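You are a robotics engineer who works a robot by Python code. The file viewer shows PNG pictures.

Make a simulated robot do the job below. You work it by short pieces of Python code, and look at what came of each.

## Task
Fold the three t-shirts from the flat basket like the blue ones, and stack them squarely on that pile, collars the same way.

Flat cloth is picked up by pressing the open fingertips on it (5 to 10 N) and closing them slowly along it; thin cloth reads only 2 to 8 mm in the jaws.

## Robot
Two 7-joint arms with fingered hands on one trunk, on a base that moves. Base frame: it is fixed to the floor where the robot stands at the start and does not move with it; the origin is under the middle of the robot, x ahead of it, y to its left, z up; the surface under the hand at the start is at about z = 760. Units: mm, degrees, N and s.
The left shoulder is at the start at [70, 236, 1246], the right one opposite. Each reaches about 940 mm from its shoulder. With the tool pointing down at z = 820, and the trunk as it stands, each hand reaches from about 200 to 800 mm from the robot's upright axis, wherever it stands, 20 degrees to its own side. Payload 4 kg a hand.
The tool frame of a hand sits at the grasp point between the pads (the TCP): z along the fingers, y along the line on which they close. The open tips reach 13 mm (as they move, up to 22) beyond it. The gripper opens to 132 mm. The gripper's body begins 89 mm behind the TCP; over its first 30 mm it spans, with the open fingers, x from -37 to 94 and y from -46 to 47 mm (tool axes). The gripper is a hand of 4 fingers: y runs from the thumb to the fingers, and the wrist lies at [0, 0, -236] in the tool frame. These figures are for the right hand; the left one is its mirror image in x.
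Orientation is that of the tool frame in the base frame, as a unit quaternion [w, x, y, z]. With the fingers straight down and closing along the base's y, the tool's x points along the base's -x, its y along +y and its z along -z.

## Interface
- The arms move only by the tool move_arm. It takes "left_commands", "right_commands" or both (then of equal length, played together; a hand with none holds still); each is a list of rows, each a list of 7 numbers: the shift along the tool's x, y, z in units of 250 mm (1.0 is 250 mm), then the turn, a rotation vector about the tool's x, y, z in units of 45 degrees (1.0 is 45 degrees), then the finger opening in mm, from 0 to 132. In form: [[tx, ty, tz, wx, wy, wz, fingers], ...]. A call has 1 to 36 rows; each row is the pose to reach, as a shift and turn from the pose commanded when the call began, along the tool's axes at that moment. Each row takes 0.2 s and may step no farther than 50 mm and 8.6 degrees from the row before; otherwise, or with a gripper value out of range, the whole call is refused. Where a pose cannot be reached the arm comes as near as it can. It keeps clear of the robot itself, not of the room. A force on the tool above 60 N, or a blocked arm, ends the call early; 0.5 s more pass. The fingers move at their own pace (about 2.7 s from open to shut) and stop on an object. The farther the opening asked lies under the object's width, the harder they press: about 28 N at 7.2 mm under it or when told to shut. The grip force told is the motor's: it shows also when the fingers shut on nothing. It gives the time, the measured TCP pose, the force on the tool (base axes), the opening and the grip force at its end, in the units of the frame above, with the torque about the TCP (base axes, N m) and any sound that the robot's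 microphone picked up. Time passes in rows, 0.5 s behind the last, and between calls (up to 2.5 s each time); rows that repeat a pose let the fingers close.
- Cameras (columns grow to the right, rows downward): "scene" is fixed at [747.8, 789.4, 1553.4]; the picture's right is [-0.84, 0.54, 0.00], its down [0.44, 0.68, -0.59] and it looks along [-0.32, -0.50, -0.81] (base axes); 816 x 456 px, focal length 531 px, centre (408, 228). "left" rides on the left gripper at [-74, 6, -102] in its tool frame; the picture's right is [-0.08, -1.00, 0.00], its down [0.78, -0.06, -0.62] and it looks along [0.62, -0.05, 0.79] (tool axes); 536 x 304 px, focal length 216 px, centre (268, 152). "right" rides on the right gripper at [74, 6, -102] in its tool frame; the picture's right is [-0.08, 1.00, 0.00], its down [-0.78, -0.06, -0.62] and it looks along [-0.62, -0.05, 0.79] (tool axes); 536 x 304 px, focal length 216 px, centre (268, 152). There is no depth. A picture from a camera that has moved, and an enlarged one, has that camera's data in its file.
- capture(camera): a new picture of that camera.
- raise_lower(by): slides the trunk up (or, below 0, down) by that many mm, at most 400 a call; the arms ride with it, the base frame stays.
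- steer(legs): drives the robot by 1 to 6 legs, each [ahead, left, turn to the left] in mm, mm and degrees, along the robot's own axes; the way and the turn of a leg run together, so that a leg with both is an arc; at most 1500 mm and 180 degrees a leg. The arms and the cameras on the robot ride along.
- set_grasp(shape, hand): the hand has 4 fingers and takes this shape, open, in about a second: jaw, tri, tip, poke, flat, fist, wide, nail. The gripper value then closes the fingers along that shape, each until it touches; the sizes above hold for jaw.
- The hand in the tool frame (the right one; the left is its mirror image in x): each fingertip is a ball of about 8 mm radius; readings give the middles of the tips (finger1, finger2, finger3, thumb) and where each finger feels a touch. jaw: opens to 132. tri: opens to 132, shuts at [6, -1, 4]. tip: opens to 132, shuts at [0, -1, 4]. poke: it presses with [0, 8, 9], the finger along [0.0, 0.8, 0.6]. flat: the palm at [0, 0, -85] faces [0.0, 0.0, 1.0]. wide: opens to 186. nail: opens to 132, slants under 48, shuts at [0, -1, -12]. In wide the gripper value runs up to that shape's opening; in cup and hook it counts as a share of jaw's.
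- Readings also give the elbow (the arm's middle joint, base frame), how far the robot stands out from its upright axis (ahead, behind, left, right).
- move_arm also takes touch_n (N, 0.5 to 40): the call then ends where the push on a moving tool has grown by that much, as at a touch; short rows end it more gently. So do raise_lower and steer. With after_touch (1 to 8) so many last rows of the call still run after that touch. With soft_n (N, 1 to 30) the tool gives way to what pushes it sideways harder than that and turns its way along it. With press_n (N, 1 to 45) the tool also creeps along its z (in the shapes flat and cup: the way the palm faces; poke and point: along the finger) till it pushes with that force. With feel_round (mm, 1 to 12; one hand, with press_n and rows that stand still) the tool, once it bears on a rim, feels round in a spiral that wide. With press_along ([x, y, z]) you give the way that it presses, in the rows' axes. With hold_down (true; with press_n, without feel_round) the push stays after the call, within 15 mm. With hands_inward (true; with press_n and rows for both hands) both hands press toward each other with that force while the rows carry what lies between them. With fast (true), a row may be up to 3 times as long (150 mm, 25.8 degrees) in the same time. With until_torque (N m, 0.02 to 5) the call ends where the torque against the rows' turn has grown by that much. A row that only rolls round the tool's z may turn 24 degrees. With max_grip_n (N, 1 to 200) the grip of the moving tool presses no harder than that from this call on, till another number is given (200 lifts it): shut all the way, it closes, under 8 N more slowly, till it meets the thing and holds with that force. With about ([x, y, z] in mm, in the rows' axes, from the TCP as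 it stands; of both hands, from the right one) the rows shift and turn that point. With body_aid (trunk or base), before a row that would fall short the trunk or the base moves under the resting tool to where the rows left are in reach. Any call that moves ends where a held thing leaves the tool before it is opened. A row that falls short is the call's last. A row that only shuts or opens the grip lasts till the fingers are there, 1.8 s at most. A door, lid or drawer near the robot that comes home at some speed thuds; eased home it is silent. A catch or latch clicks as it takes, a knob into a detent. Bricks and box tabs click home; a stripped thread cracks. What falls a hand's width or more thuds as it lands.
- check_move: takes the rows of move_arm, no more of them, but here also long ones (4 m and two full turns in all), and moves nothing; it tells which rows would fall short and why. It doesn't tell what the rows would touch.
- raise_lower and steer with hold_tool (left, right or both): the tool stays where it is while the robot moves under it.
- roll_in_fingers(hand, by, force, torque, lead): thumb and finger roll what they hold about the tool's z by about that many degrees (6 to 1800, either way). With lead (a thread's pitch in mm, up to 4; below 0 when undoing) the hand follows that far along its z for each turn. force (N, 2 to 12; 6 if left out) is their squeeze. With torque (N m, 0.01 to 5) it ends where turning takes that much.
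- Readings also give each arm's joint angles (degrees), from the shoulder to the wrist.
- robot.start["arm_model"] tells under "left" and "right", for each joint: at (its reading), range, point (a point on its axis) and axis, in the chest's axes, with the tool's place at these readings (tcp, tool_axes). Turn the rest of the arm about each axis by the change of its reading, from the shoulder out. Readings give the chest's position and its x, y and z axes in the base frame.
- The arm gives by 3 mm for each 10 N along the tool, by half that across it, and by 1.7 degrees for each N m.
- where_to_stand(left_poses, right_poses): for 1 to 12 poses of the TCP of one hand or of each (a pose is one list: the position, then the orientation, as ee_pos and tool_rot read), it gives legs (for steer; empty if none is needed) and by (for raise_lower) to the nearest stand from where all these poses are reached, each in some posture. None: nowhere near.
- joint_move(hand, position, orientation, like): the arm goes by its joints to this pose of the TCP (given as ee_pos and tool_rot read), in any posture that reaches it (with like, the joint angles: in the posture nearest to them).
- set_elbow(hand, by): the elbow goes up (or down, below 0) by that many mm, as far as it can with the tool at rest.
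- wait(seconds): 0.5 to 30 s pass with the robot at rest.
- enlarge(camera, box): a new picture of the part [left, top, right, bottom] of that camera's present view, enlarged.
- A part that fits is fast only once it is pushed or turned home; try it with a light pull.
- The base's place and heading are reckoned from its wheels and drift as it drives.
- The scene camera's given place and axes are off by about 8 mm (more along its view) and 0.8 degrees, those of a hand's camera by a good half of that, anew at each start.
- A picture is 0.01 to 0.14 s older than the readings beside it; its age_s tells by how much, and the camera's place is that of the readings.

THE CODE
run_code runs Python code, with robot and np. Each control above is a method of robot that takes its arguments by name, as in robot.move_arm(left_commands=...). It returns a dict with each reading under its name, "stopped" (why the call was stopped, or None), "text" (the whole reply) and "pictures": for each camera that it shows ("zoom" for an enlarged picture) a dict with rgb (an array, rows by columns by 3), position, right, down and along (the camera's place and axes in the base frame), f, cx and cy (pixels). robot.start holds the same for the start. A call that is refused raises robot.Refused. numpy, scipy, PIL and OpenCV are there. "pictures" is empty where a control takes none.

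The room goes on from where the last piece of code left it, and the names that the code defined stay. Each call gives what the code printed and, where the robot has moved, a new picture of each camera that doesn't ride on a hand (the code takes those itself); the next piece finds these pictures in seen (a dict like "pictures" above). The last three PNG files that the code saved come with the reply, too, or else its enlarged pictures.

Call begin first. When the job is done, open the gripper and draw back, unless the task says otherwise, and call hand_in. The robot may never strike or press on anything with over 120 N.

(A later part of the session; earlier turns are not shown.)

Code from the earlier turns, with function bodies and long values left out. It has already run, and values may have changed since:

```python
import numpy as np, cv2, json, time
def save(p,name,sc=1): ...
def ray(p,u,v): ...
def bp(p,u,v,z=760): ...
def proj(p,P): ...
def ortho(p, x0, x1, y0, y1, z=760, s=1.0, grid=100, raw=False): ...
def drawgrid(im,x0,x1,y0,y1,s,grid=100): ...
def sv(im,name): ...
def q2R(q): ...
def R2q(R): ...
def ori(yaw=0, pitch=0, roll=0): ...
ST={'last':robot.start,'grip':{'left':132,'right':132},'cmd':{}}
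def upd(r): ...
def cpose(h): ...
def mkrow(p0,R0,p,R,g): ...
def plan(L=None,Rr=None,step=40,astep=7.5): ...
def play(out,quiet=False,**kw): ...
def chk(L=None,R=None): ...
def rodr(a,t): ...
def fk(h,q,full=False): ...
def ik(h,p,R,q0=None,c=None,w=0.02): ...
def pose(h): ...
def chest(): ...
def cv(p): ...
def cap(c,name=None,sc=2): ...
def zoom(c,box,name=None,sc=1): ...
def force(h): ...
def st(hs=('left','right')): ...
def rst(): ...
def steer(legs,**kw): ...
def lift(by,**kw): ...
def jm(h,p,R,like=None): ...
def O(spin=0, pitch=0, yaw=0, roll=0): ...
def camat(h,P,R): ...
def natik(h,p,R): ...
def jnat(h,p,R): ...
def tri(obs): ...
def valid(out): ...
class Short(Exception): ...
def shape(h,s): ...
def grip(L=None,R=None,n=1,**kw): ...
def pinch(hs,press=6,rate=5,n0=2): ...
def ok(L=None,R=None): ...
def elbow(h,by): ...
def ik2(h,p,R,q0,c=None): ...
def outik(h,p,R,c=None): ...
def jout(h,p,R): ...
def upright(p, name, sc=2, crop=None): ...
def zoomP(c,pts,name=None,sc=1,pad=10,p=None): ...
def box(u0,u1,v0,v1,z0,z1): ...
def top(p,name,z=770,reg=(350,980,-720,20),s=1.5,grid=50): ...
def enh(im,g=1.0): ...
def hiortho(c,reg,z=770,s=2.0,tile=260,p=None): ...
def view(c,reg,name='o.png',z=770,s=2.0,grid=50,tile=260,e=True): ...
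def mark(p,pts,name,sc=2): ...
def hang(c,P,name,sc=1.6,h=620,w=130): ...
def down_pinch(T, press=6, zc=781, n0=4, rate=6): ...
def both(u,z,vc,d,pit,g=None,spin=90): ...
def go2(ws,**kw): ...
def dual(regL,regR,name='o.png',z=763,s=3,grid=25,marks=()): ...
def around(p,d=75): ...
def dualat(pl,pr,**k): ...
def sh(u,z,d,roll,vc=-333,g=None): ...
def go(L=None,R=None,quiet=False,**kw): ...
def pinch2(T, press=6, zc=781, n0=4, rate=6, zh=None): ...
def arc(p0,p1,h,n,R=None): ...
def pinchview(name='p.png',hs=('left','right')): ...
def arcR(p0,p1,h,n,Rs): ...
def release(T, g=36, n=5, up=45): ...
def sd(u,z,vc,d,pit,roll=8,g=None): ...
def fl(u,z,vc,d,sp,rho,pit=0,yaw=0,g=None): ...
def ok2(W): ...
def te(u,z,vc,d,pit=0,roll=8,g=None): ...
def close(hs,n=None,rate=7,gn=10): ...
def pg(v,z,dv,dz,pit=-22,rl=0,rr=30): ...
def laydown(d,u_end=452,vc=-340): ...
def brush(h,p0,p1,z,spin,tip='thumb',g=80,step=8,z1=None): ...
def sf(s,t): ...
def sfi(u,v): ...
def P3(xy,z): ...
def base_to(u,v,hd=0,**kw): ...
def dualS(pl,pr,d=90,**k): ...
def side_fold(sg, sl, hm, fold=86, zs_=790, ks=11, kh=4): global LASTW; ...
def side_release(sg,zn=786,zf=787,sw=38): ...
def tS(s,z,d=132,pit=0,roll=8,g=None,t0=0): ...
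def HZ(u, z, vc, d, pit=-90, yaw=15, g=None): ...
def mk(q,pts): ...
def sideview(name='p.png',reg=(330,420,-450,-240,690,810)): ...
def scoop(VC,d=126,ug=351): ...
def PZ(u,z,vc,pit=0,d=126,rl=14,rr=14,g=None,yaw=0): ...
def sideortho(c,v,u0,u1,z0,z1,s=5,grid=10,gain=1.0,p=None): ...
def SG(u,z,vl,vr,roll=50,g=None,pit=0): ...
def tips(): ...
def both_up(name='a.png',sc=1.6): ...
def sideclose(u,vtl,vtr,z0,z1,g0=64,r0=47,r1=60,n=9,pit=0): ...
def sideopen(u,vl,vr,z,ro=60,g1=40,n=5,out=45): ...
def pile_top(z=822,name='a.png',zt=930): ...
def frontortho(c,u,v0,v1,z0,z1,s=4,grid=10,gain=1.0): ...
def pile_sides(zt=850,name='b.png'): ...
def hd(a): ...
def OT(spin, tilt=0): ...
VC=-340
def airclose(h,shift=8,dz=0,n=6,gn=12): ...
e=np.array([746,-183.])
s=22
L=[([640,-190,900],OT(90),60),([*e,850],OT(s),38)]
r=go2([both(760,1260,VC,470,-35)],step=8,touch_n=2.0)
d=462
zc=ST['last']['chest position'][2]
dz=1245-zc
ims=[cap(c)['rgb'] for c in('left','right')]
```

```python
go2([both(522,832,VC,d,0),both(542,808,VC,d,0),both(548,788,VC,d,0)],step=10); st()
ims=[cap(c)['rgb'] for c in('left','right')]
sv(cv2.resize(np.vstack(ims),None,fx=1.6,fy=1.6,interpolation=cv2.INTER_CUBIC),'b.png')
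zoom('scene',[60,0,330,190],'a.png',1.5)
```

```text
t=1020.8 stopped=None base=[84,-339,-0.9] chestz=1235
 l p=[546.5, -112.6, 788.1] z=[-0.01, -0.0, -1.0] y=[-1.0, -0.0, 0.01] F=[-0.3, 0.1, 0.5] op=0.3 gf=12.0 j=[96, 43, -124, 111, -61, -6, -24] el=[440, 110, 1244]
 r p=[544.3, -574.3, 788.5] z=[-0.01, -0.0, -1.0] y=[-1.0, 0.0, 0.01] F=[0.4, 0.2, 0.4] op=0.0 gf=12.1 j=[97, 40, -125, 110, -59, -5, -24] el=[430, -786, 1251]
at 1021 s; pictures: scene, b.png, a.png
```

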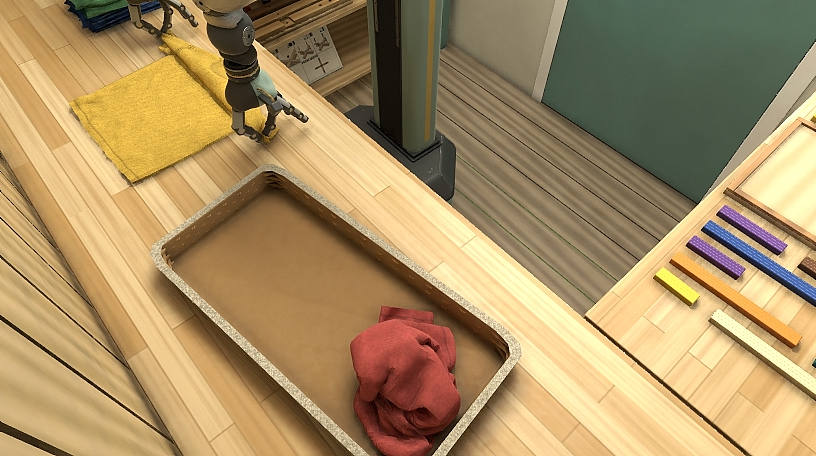

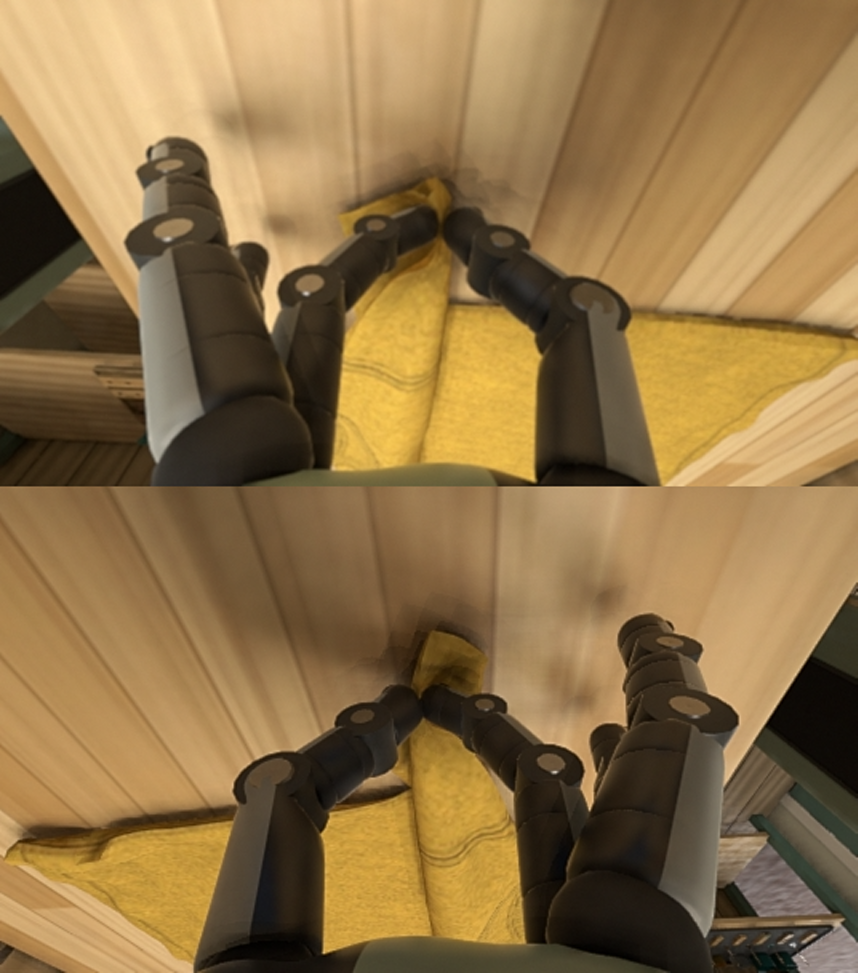

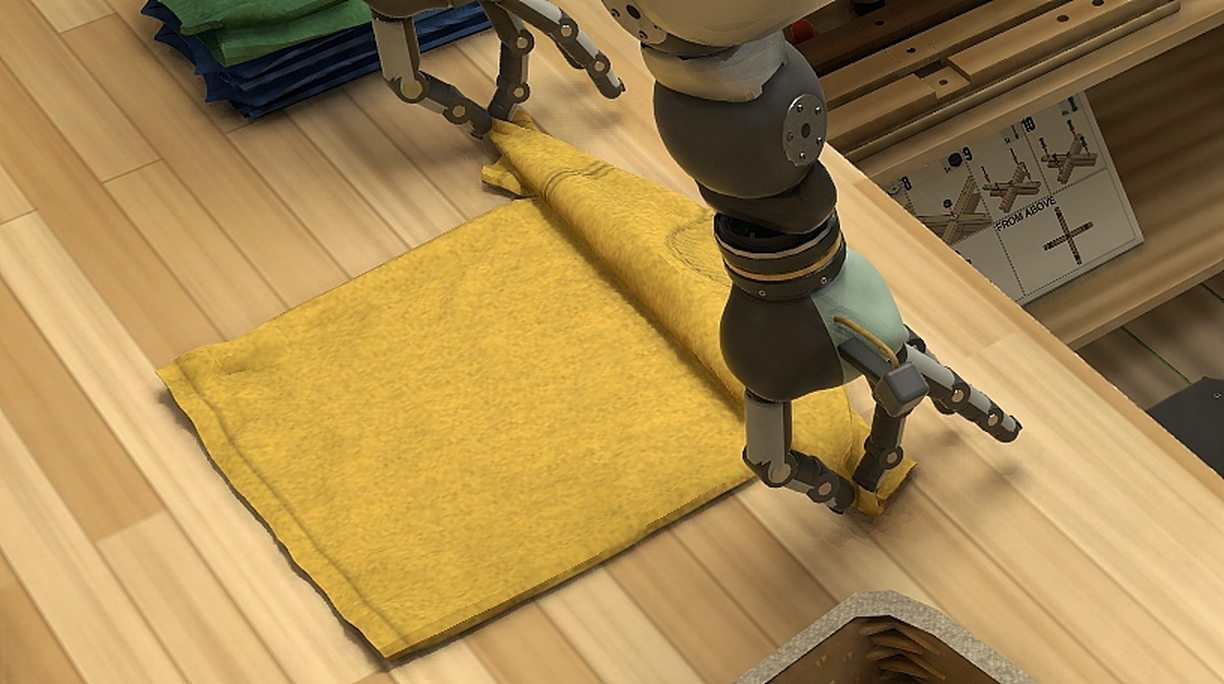

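```python
go2([both(500,790,VC,d,0),both(462,784,VC,d-2,0)],step=10); st()
ims=[cap(c)['rgb'] for c in('left','right')]
sv(cv2.resize(np.vstack(ims),None,fx=1.6,fy=1.6,interpolation=cv2.INTER_CUBIC),'b.png')
zoom('scene',[60,0,330,190],'a.png',1.5)
```

```text
t=1023.3 stopped=None base=[84,-339,-0.9] chestz=1238
 l p=[461.0, -113.2, 782.8] z=[-0.01, -0.0, -1.0] y=[-1.0, -0.0, 0.01] F=[0.5, 0.5, -0.1] op=0.3 gf=12.4 j=[93, 48, -125, 126, -61, -16, -16] el=[419, 131, 1234]
 r p=[460.3, -572.4, 785.2] z=[-0.01, -0.0, -1.0] y=[-1.0, 0.0, 0.01] F=[0.8, 0.2, -0.4] op=0.0 gf=11.8 j=[92, 47, -123, 124, -63, -16, -18] el=[408, -814, 1230]
at 1023 s; pictures: scene, b.png, a.png
```

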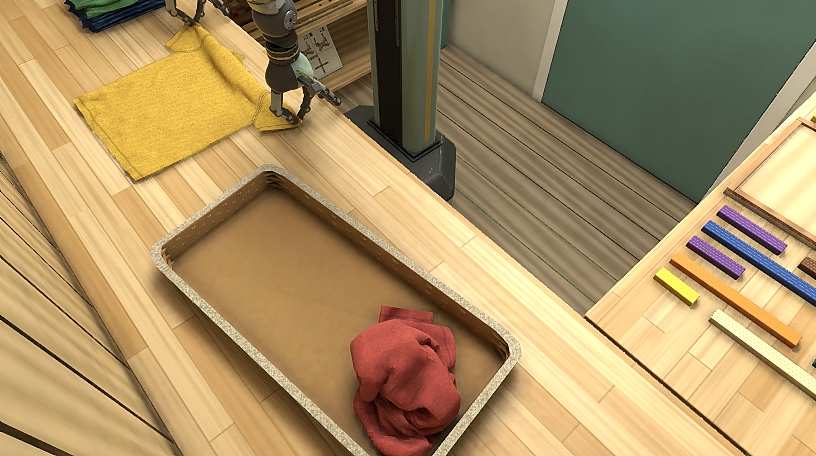

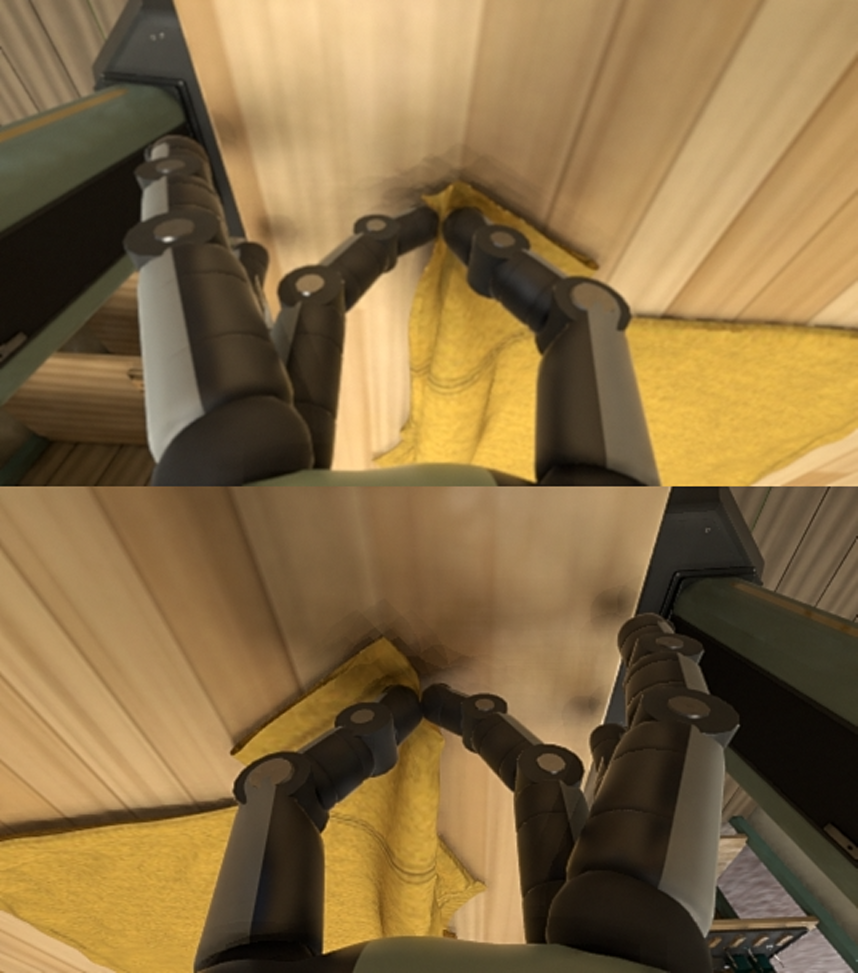

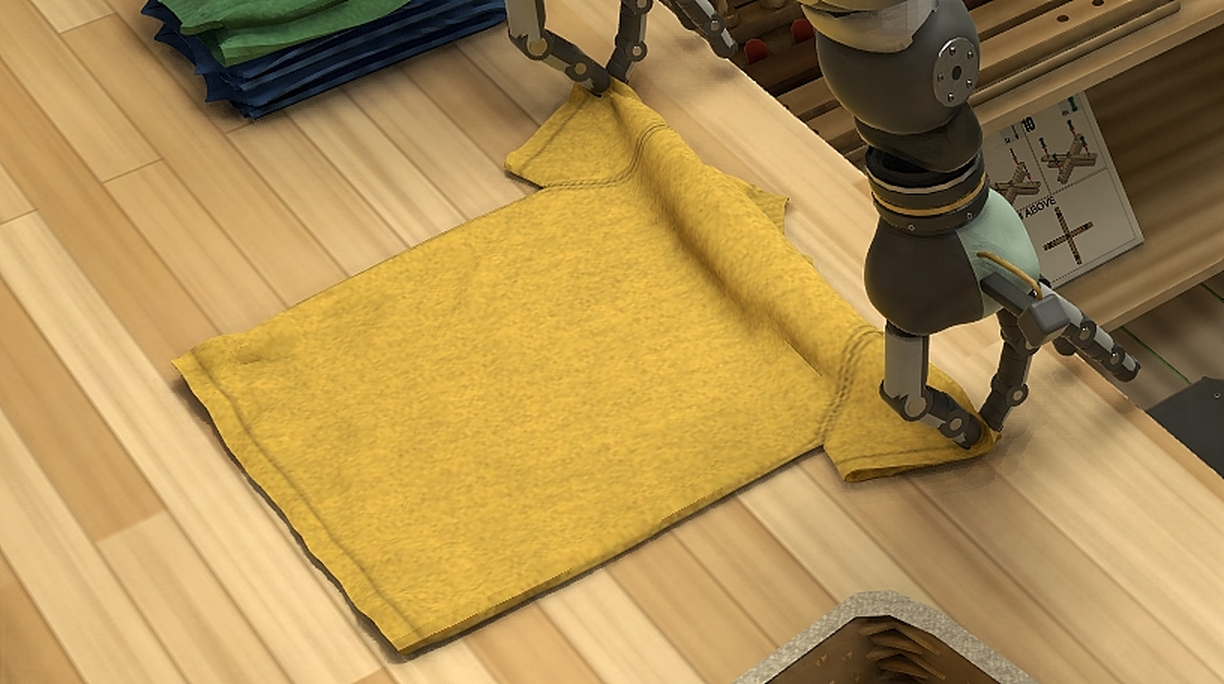

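```python
go2([both(470,781,VC,d-14,0)],step=6)
release({'left':(-14,0),'right':(-14,0)},g=36,up=45)
go(L=[([450,-180,900],O(180,0),132)],R=[([450,-500,900],O(0,0),132)],step=45); st()
view('scene',(370,900,-650,-80),'a.png',z=765,s=1.7,grid=50,e=True,tile=300)
dual((380,620,-340,-70),(380,620,-610,-340),z=765,s=2.2,grid=25,name='b.png')
```

```text
t=1029.6 stopped=None base=[84,-339,-0.9] chestz=1243
 l p=[448.7, -182.6, 898.0] z=[-0.0, -0.0, -1.0] y=[0.0, -1.0, 0.0] F=[0.2, -0.2, 0.3] op=131.3 gf=0.1 j=[105, 39, -114, 136, -71, -2, 96] el=[445, 86, 1309]
 r p=[449.3, -500.7, 901.4] z=[-0.01, -0.01, -1.0] y=[0.0, 1.0, -0.01] F=[-0.4, -0.1, 0.1] op=132.1 gf=0.2 j=[106, 36, -115, 135, -70, -1, 95] el=[439, -764, 1312]
at 1030 s; pictures: scene, a.png, b.png
```

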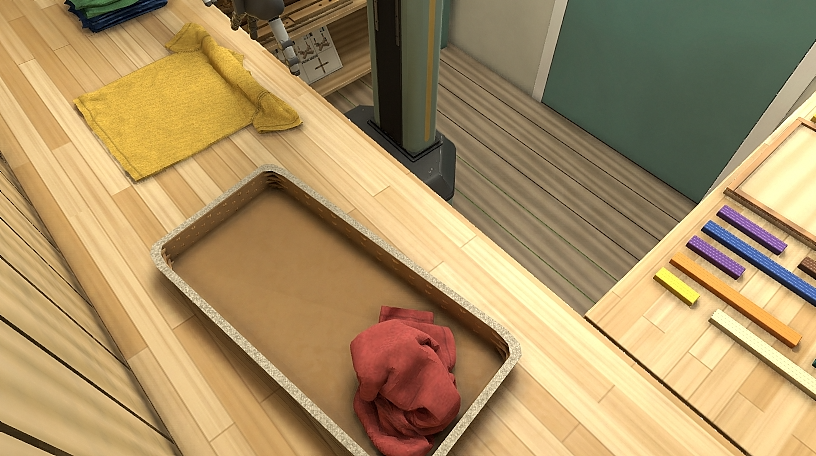

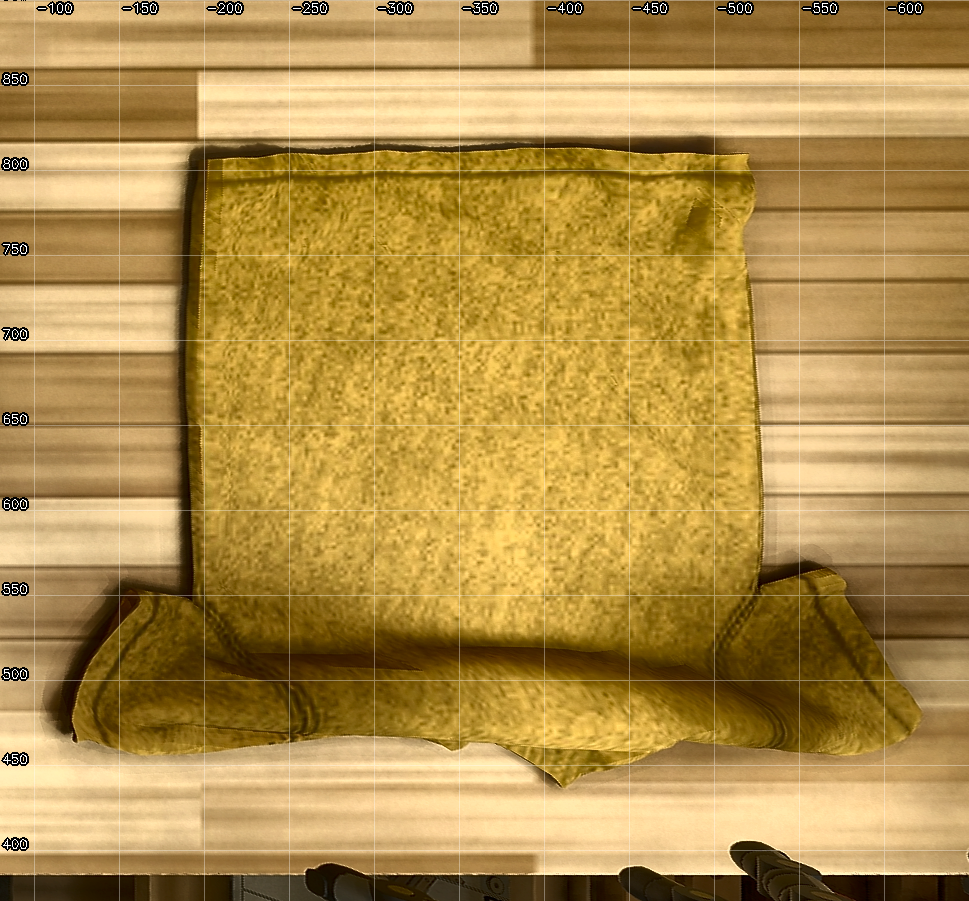

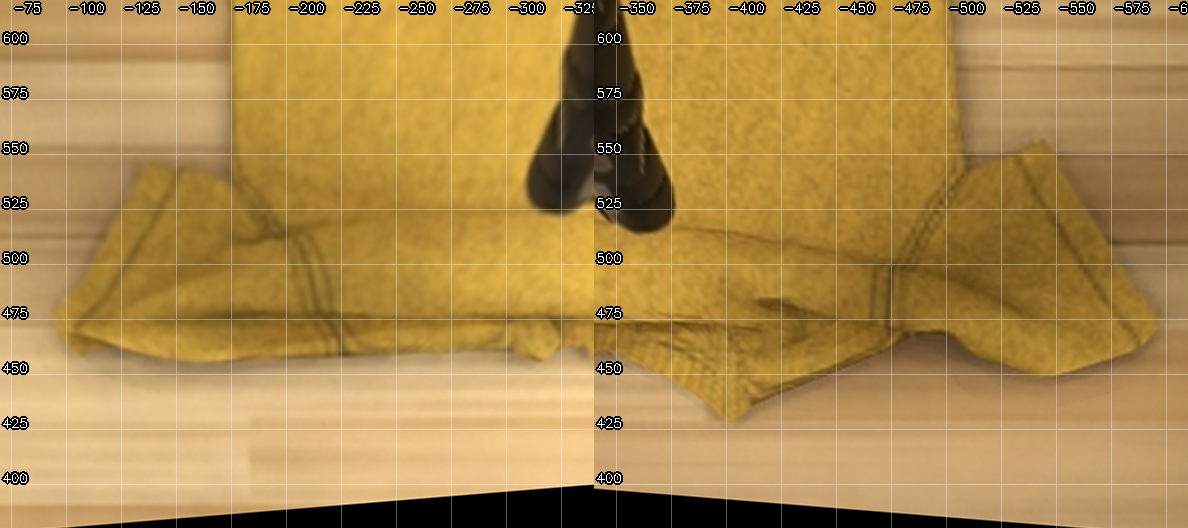

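```python
base_to(-40,-339)
go(L=[([410,-235,835],O(180,-35),132)],R=[([410,-455,835],O(0,-35),132)],step=40); st()
a=upright(zoomP('left',box(440,520,-360,-100,760,800)),None,1.8); b=upright(zoomP('right',box(430,520,-590,-340,760,800)),None,1.8)
sv(a['rgb'],'a.png'); sv(b['rgb'],'b.png')
```

```text
t=1033.1 stopped=None base=[-38,-339,-0.9] chestz=1250
 l p=[411.4, -232.4, 835.2] z=[0.58, -0.01, -0.82] y=[-0.0, -1.0, 0.0] F=[-0.4, 0.3, -0.1] op=131.3 gf=0.0 j=[93, 16, -127, 129, -75, -53, 118] el=[383, -39, 1250]
 r p=[409.7, -455.8, 838.1] z=[0.58, -0.0, -0.82] y=[0.0, 1.0, 0.0] F=[0.4, -1.0, 0.1] op=132.1 gf=0.0 j=[93, 17, -126, 129, -74, -53, 113] el=[370, -660, 1248]
at 1033 s; pictures: scene, a.png, b.png
```

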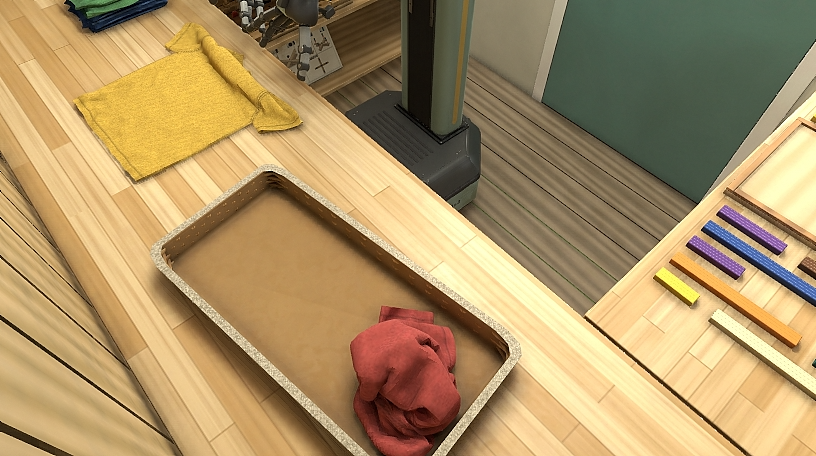

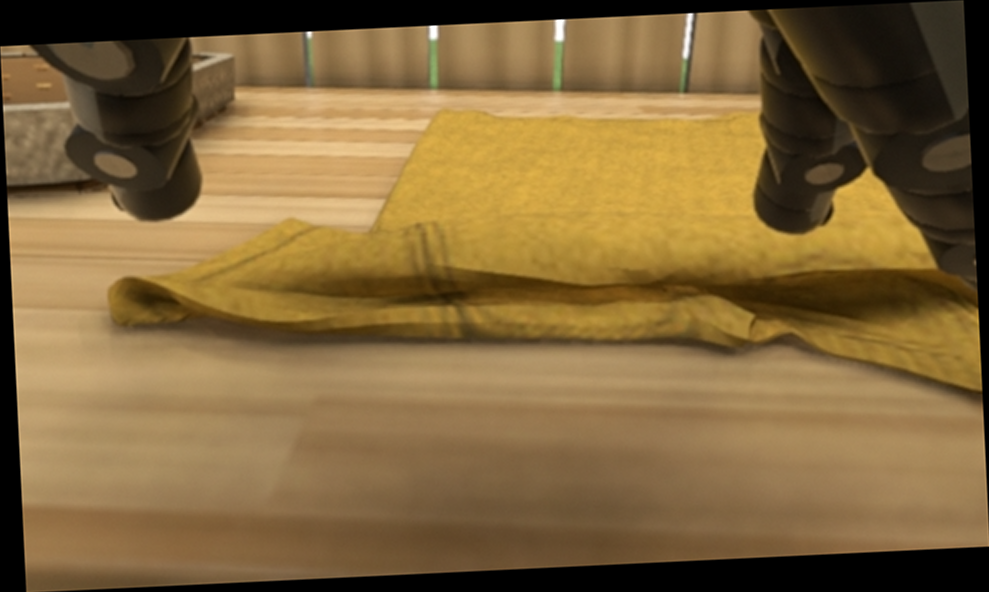

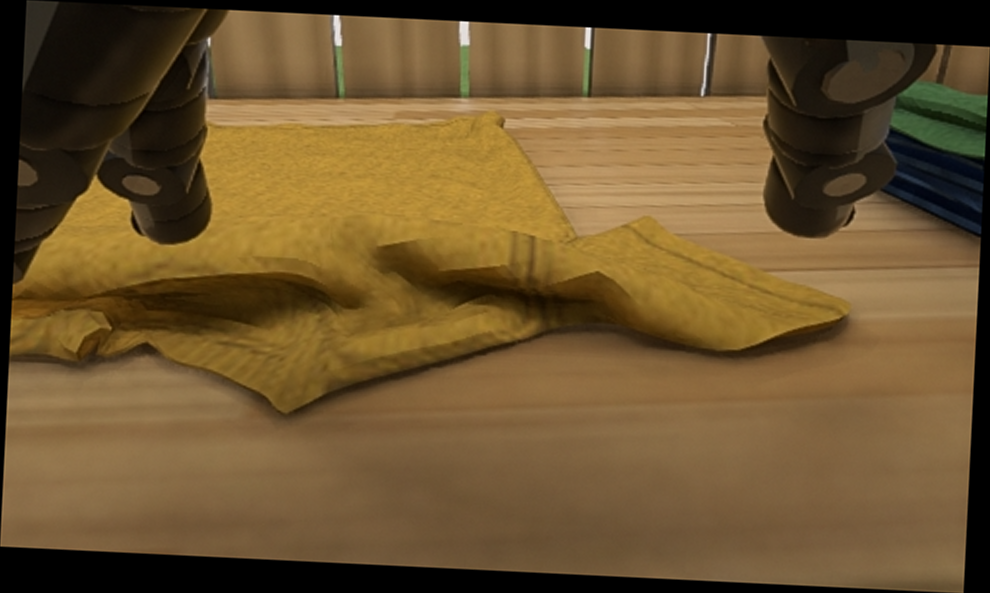

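```python
go(L=[([520,-235,880],O(180,-10),70)],R=[([520,-440,880],O(0,-10),70)],step=45)
base_to(130,-339)
def stroke(T,dxy,press=4,zc=782,step=8,up=40):
    # T {hand:(xy,R,g)}: press lightly and drag by dxy
    a={h:[([*t[0],zc+30],t[1],t[2])] for h,t in T.items()}; go(L=a.get('left'),R=a.get('right'),step=40)
    a={h:[([*t[0],zc],t[1],t[2])] for h,t in T.items()}; go(L=a.get('left'),R=a.get('right'),step=15,quiet=True)
    out={}
    dd={h:np.array(dxy[h] if isinstance(dxy,dict) else dxy,float) for h in T}
    n=int(np.ceil(max(np.linalg.norm(v) for v in dd.values())/step))
    for h,t in T.items():
        p,R=cpose(h); s=np.r_[dd[h],0]
        out[h]=[(p,R,t[2])]*4+[(p+s*(i+1)/n,R,t[2]) for i in range(n)]
    r=play(out,quiet=True,press_n=press)
    for h in T: print(h,np.round(pose(h)[0],1),np.round(force(h),1))
    if up:
        a={h:[(pose(h)[0]+[0,0,up],t[1],t[2])] for h,t in T.items()}; go(L=a.get('left'),R=a.get('right'),step=20)
stroke({'left':((785,-225),O(180,0),60),'right':((785,-450),O(0,0),60)},(55,0),up=0)
zoom('scene',[40,0,330,200],'a.png',1.5)
```

```text
!! right off by 7.7 0.7
STOP: None []
left [ 835.6 -229.1  778.7] [2.7 2.8 3.9]
right [ 826.2 -450.2  776.7] [-1.8 -5.   4.7]
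at 1042 s; pictures: scene, a.png
```

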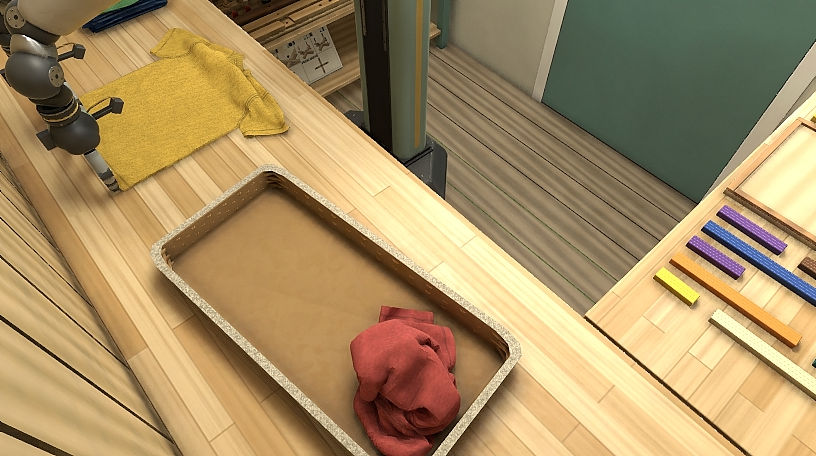

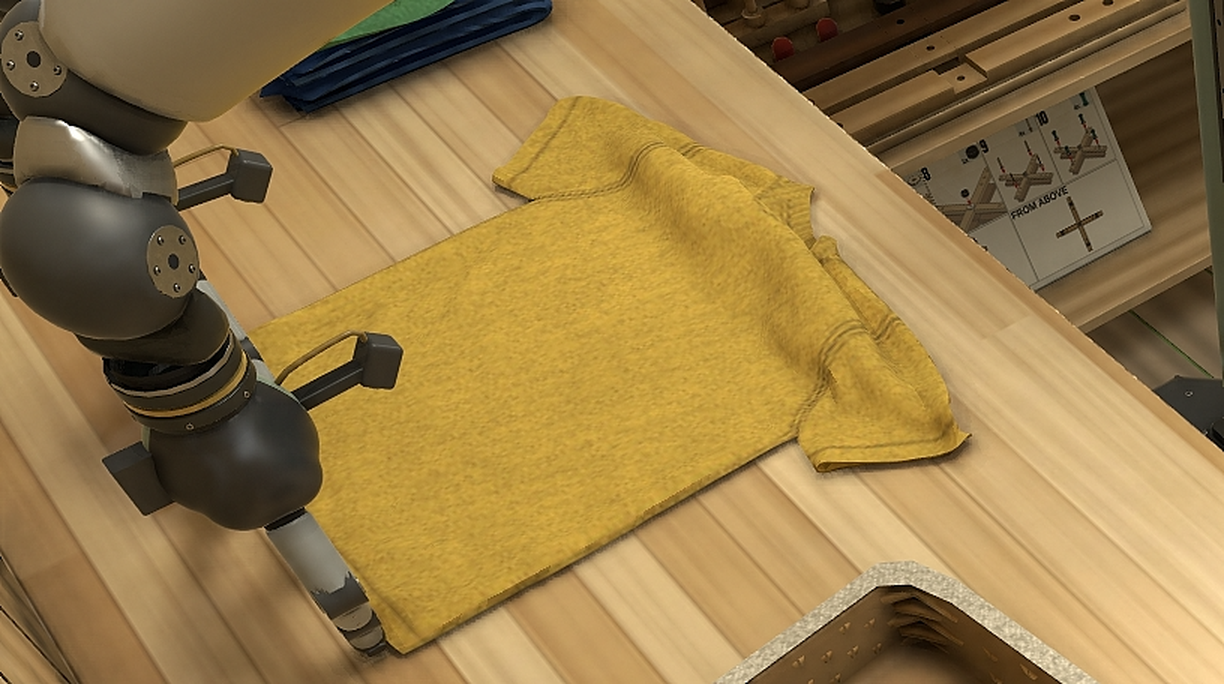

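```python
go(L=[(pose('left')[0]+[0,4,20],None),([800,-190,860],O(170,-5))],R=[(pose('right')[0]+[0,-4,20],None),([800,-490,860],O(10,-5))],step=20)
base_to(85,-339)
go(L=[([600,-190,900],O(130,0),60),([480,-205,860],O(90,0),38)],R=[([600,-480,900],O(50,0),60),([480,-475,860],O(90,0),38)],step=45); st()
view('scene',(370,900,-650,-80),'a.png',z=765,s=1.7,grid=50,e=True,tile=300)
dual((400,600,-340,-110),(400,600,-570,-340),z=765,s=2.6,grid=25,name='b.png')
```

```text
t=1048.0 stopped=None base=[91,-339,-1.3] chestz=1248
 l p=[477.6, -204.7, 859.9] z=[-0.0, 0.01, -1.0] y=[-1.0, 0.0, 0.0] F=[0.0, 0.8, -0.3] op=38.4 gf=0.1 j=[107, 28, -127, 127, -59, -4, 4] el=[476, 33, 1322]
 r p=[478.9, -475.7, 859.3] z=[0.0, 0.0, -1.0] y=[-1.0, -0.0, -0.0] F=[0.7, -0.3, -0.4] op=37.0 gf=0.1 j=[102, 29, -120, 125, -64, -5, 1] el=[464, -728, 1304]
at 1048 s; pictures: scene, a.png, b.png
```

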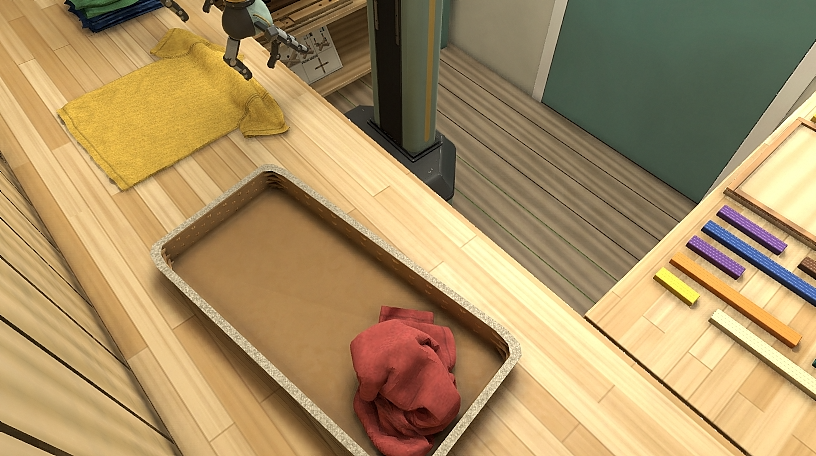

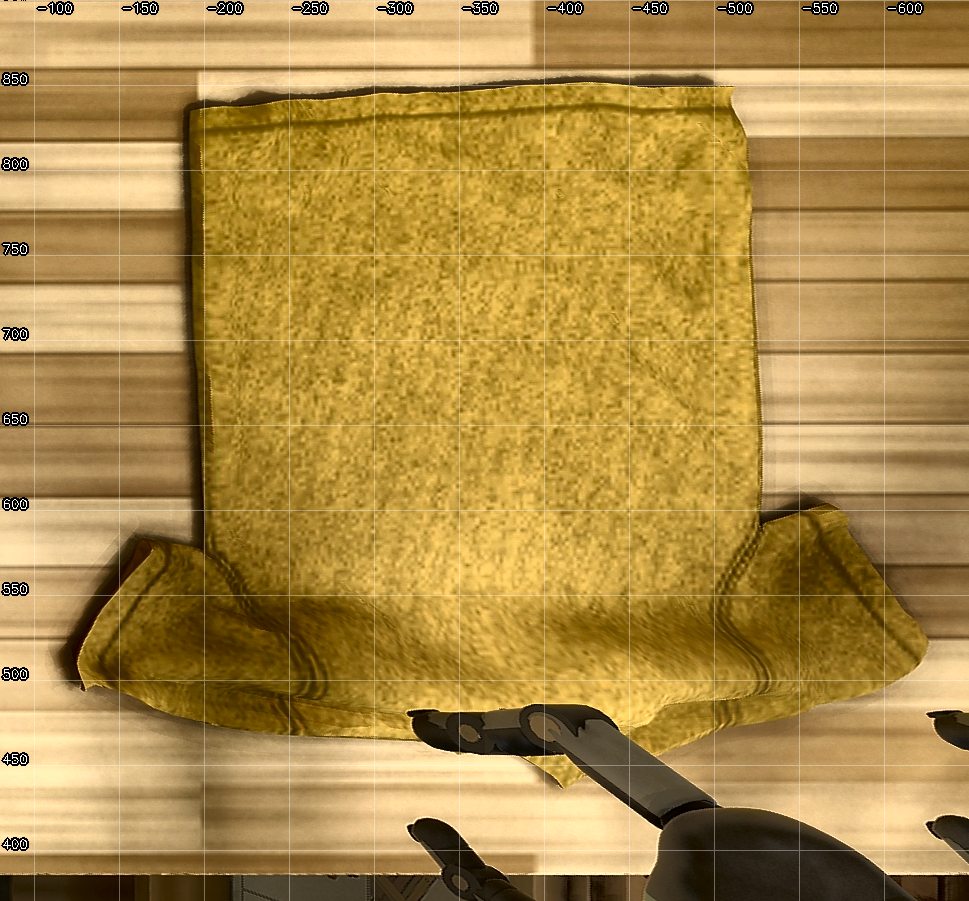

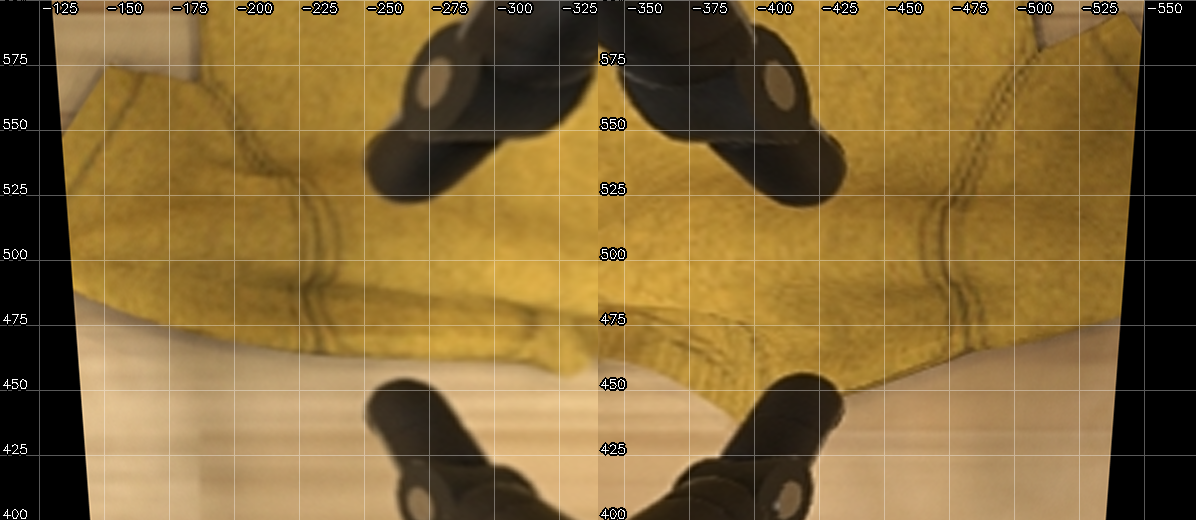

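```python
eL=np.array([464,-229.]); eR=np.array([466,-481.]); sL,sR=84,106
tL=eL-hd(sL-90)*6; tR=eR-hd(sR-90)*6
go(L=[([*(tL-[22,0]),815],OT(sL),36),([*(tL-[20,0]),787],OT(sL),36)],R=[([*(tR-[22,0]),815],OT(sR),36),([*(tR-[20,0]),787],OT(sR),36)],step=25)
pinch2({'left':(tL,OT(sL),36,hd(sL-90)*13),'right':(tR,OT(sR),36,hd(sR-90)*13)},zc=780,press=7,n0=5)
pinchview('a.png')
go(L=[(pose('left')[0]+[5,0,55],OT(88))],R=[(pose('right')[0]+[5,0,55],OT(96))],step=14); st()
pinchview('b.png')
```

```text
left pinched at [ 470.5 -229.8  775.2] op 0.0 F [0.6 0.2 6.3]
right pinched at [ 474.6 -479.5  774.9] op 0.3 F [-0.2  0.5  5.5]
t=1056.2 stopped=None base=[91,-339,-1.3] chestz=1235
 l p=[476.6, -228.6, 827.4] z=[0.0, 0.0, -1.0] y=[-1.0, 0.04, -0.0] F=[0.8, 1.1, 1.1] op=0.0 gf=11.9 j=[102, 25, -124, 124, -60, -7, 3] el=[487, 14, 1284]
 r p=[478.5, -480.3, 829.5] z=[-0.0, -0.0, -1.0] y=[-0.99, -0.11, 0.0] F=[-0.1, -0.9, -0.1] op=0.3 gf=12.2 j=[100, 29, -122, 124, -63, -7, -7] el=[465, -728, 1277]
at 1057 s; pictures: scene, a.png, b.png
```

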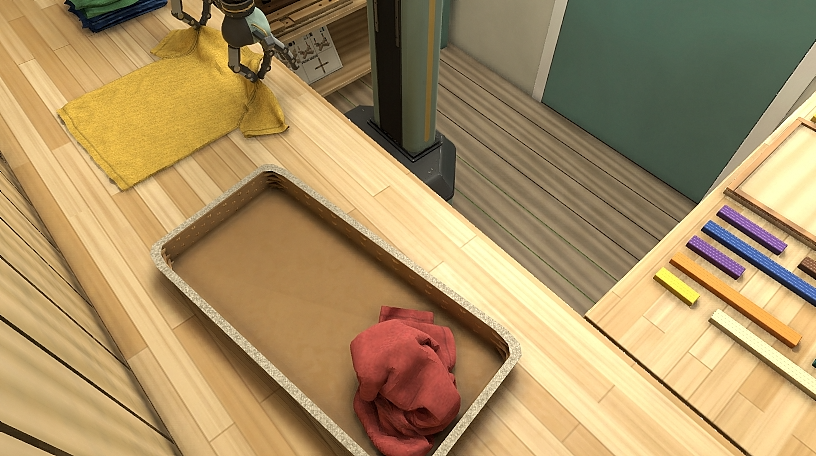

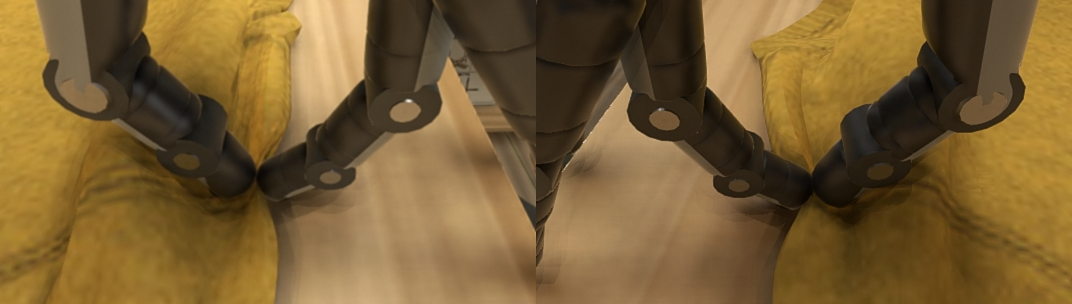

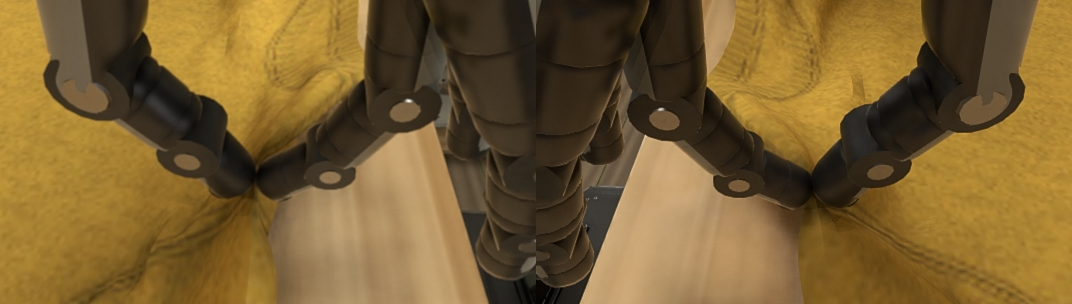

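```python
go2([both(560,950,-348,246,-8),both(680,1070,VC,246,-25),both(760,1150,VC,246,-35)],step=28)
lift(110); st()
r=go2([both(760,1260,VC,290,-35)],step=6,touch_n=2.0); print(r['stopped']); st()
zoom('scene',[0,0,260,150],'b.png',1.3)
ims=[cap(c)['rgb'] for c in('left','right')]
sv(cv2.resize(np.vstack(ims),None,fx=1.6,fy=1.6,interpolation=cv2.INTER_CUBIC),'a.png')
```

```text
t=1065.5 stopped=None base=[91,-339,-1.4] chestz=1344
 l p=[762.6, -215.7, 1256.5] z=[0.57, -0.0, -0.82] y=[-0.82, 0.0, -0.57] F=[0.3, -0.1, 0.2] op=0.0 gf=12.3 j=[131, 26, -116, 98, -67, 1, -18] el=[422, 17, 1547]
 r p=[759.4, -460.2, 1257.5] z=[0.57, -0.0, -0.82] y=[-0.82, -0.01, -0.57] F=[-1.1, -0.6, -0.4] op=0.3 gf=11.8 j=[128, 24, -112, 96, -68, 0, -20] el=[419, -698, 1533]
None
t=1067.2 stopped=None base=[91,-339,-1.3] chestz=1343
 l p=[758.6, -196.3, 1261.2] z=[0.57, 0.0, -0.82] y=[-0.82, -0.0, -0.57] F=[0.2, -0.9, 0.1] op=0.0 gf=12.3 j=[131, 29, -116, 100, -67, 1, -19] el=[411, 35, 1548]
 r p=[760.2, -484.8, 1260.6] z=[0.58, 0.0, -0.82] y=[-0.82, -0.01, -0.58] F=[0.2, 1.2, -0.6] op=0.3 gf=11.5 j=[128, 28, -112, 98, -68, 0, -22] el=[411, -721, 1530]
at 1068 s; pictures: scene, b.png, a.png
```

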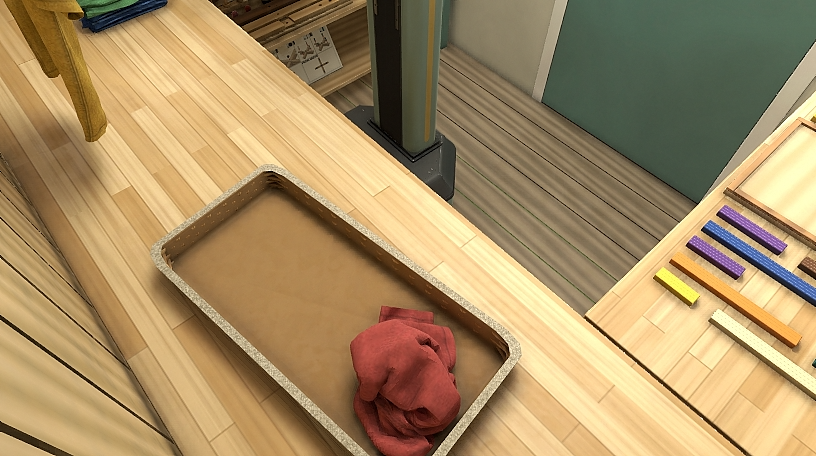

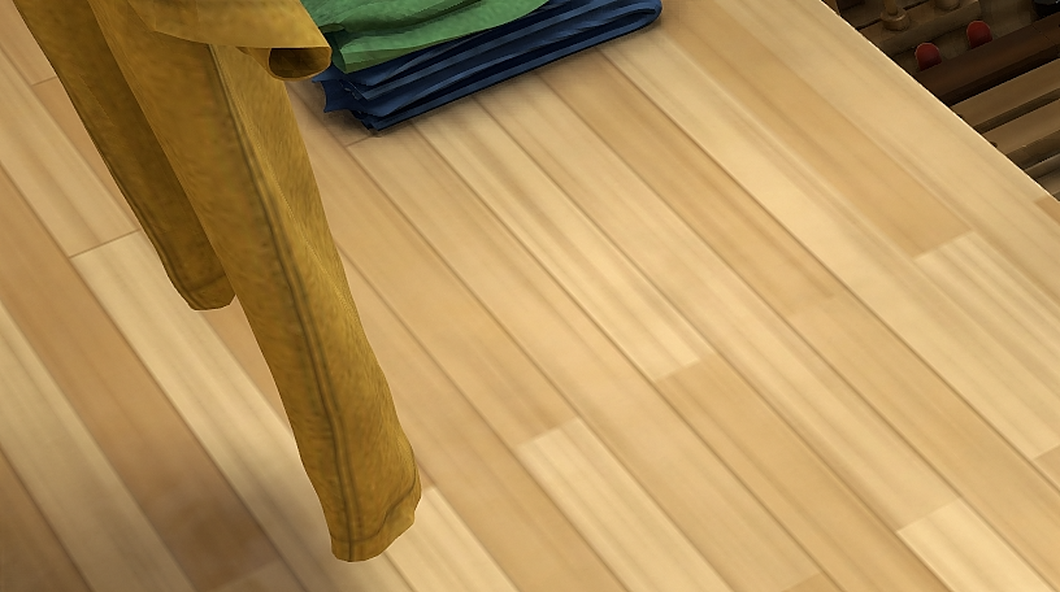

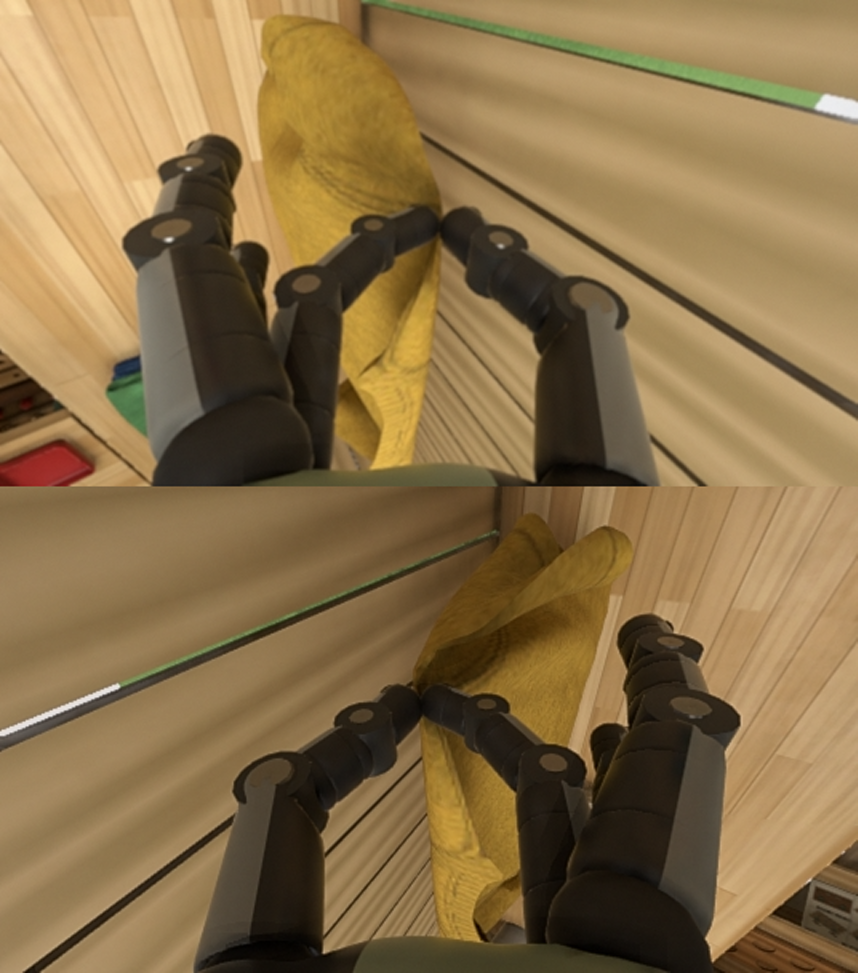

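```python
d=282
zc=ST['last']['chest position'][2]; dz=1245-zc
go2([both(885,1165-dz,VC,d,-48)],step=35); lift(dz)
go2([both(850,1090,VC,d,-42),both(750,965,VC,d,-28),both(620,865,VC,d,-10),both(520,830,VC,d,0),both(462,812,VC,d,0)],step=26); st()
zoom('scene',[40,0,330,200],'a.png',1.5)
ims=[cap(c)['rgb'] for c in('left','right')]
sv(cv2.resize(np.vstack(ims),None,fx=1.6,fy=1.6,interpolation=cv2.INTER_CUBIC),'b.png')
```

```text
t=1078.9 stopped=None base=[91,-339,-1.4] chestz=1246
 l p=[462.5, -198.5, 811.3] z=[-0.0, -0.0, -1.0] y=[-1.0, 0.0, 0.0] F=[0.6, -0.3, 0.1] op=0.0 gf=12.2 j=[97, 31, -125, 126, -60, -13, 0] el=[481, 48, 1267]
 r p=[461.2, -482.1, 811.6] z=[-0.0, 0.0, -1.0] y=[-1.0, -0.0, 0.0] F=[0.1, 0.7, -0.3] op=0.3 gf=12.1 j=[97, 29, -124, 124, -61, -12, -1] el=[468, -727, 1268]
at 1080 s; pictures: scene, a.png, b.png
```

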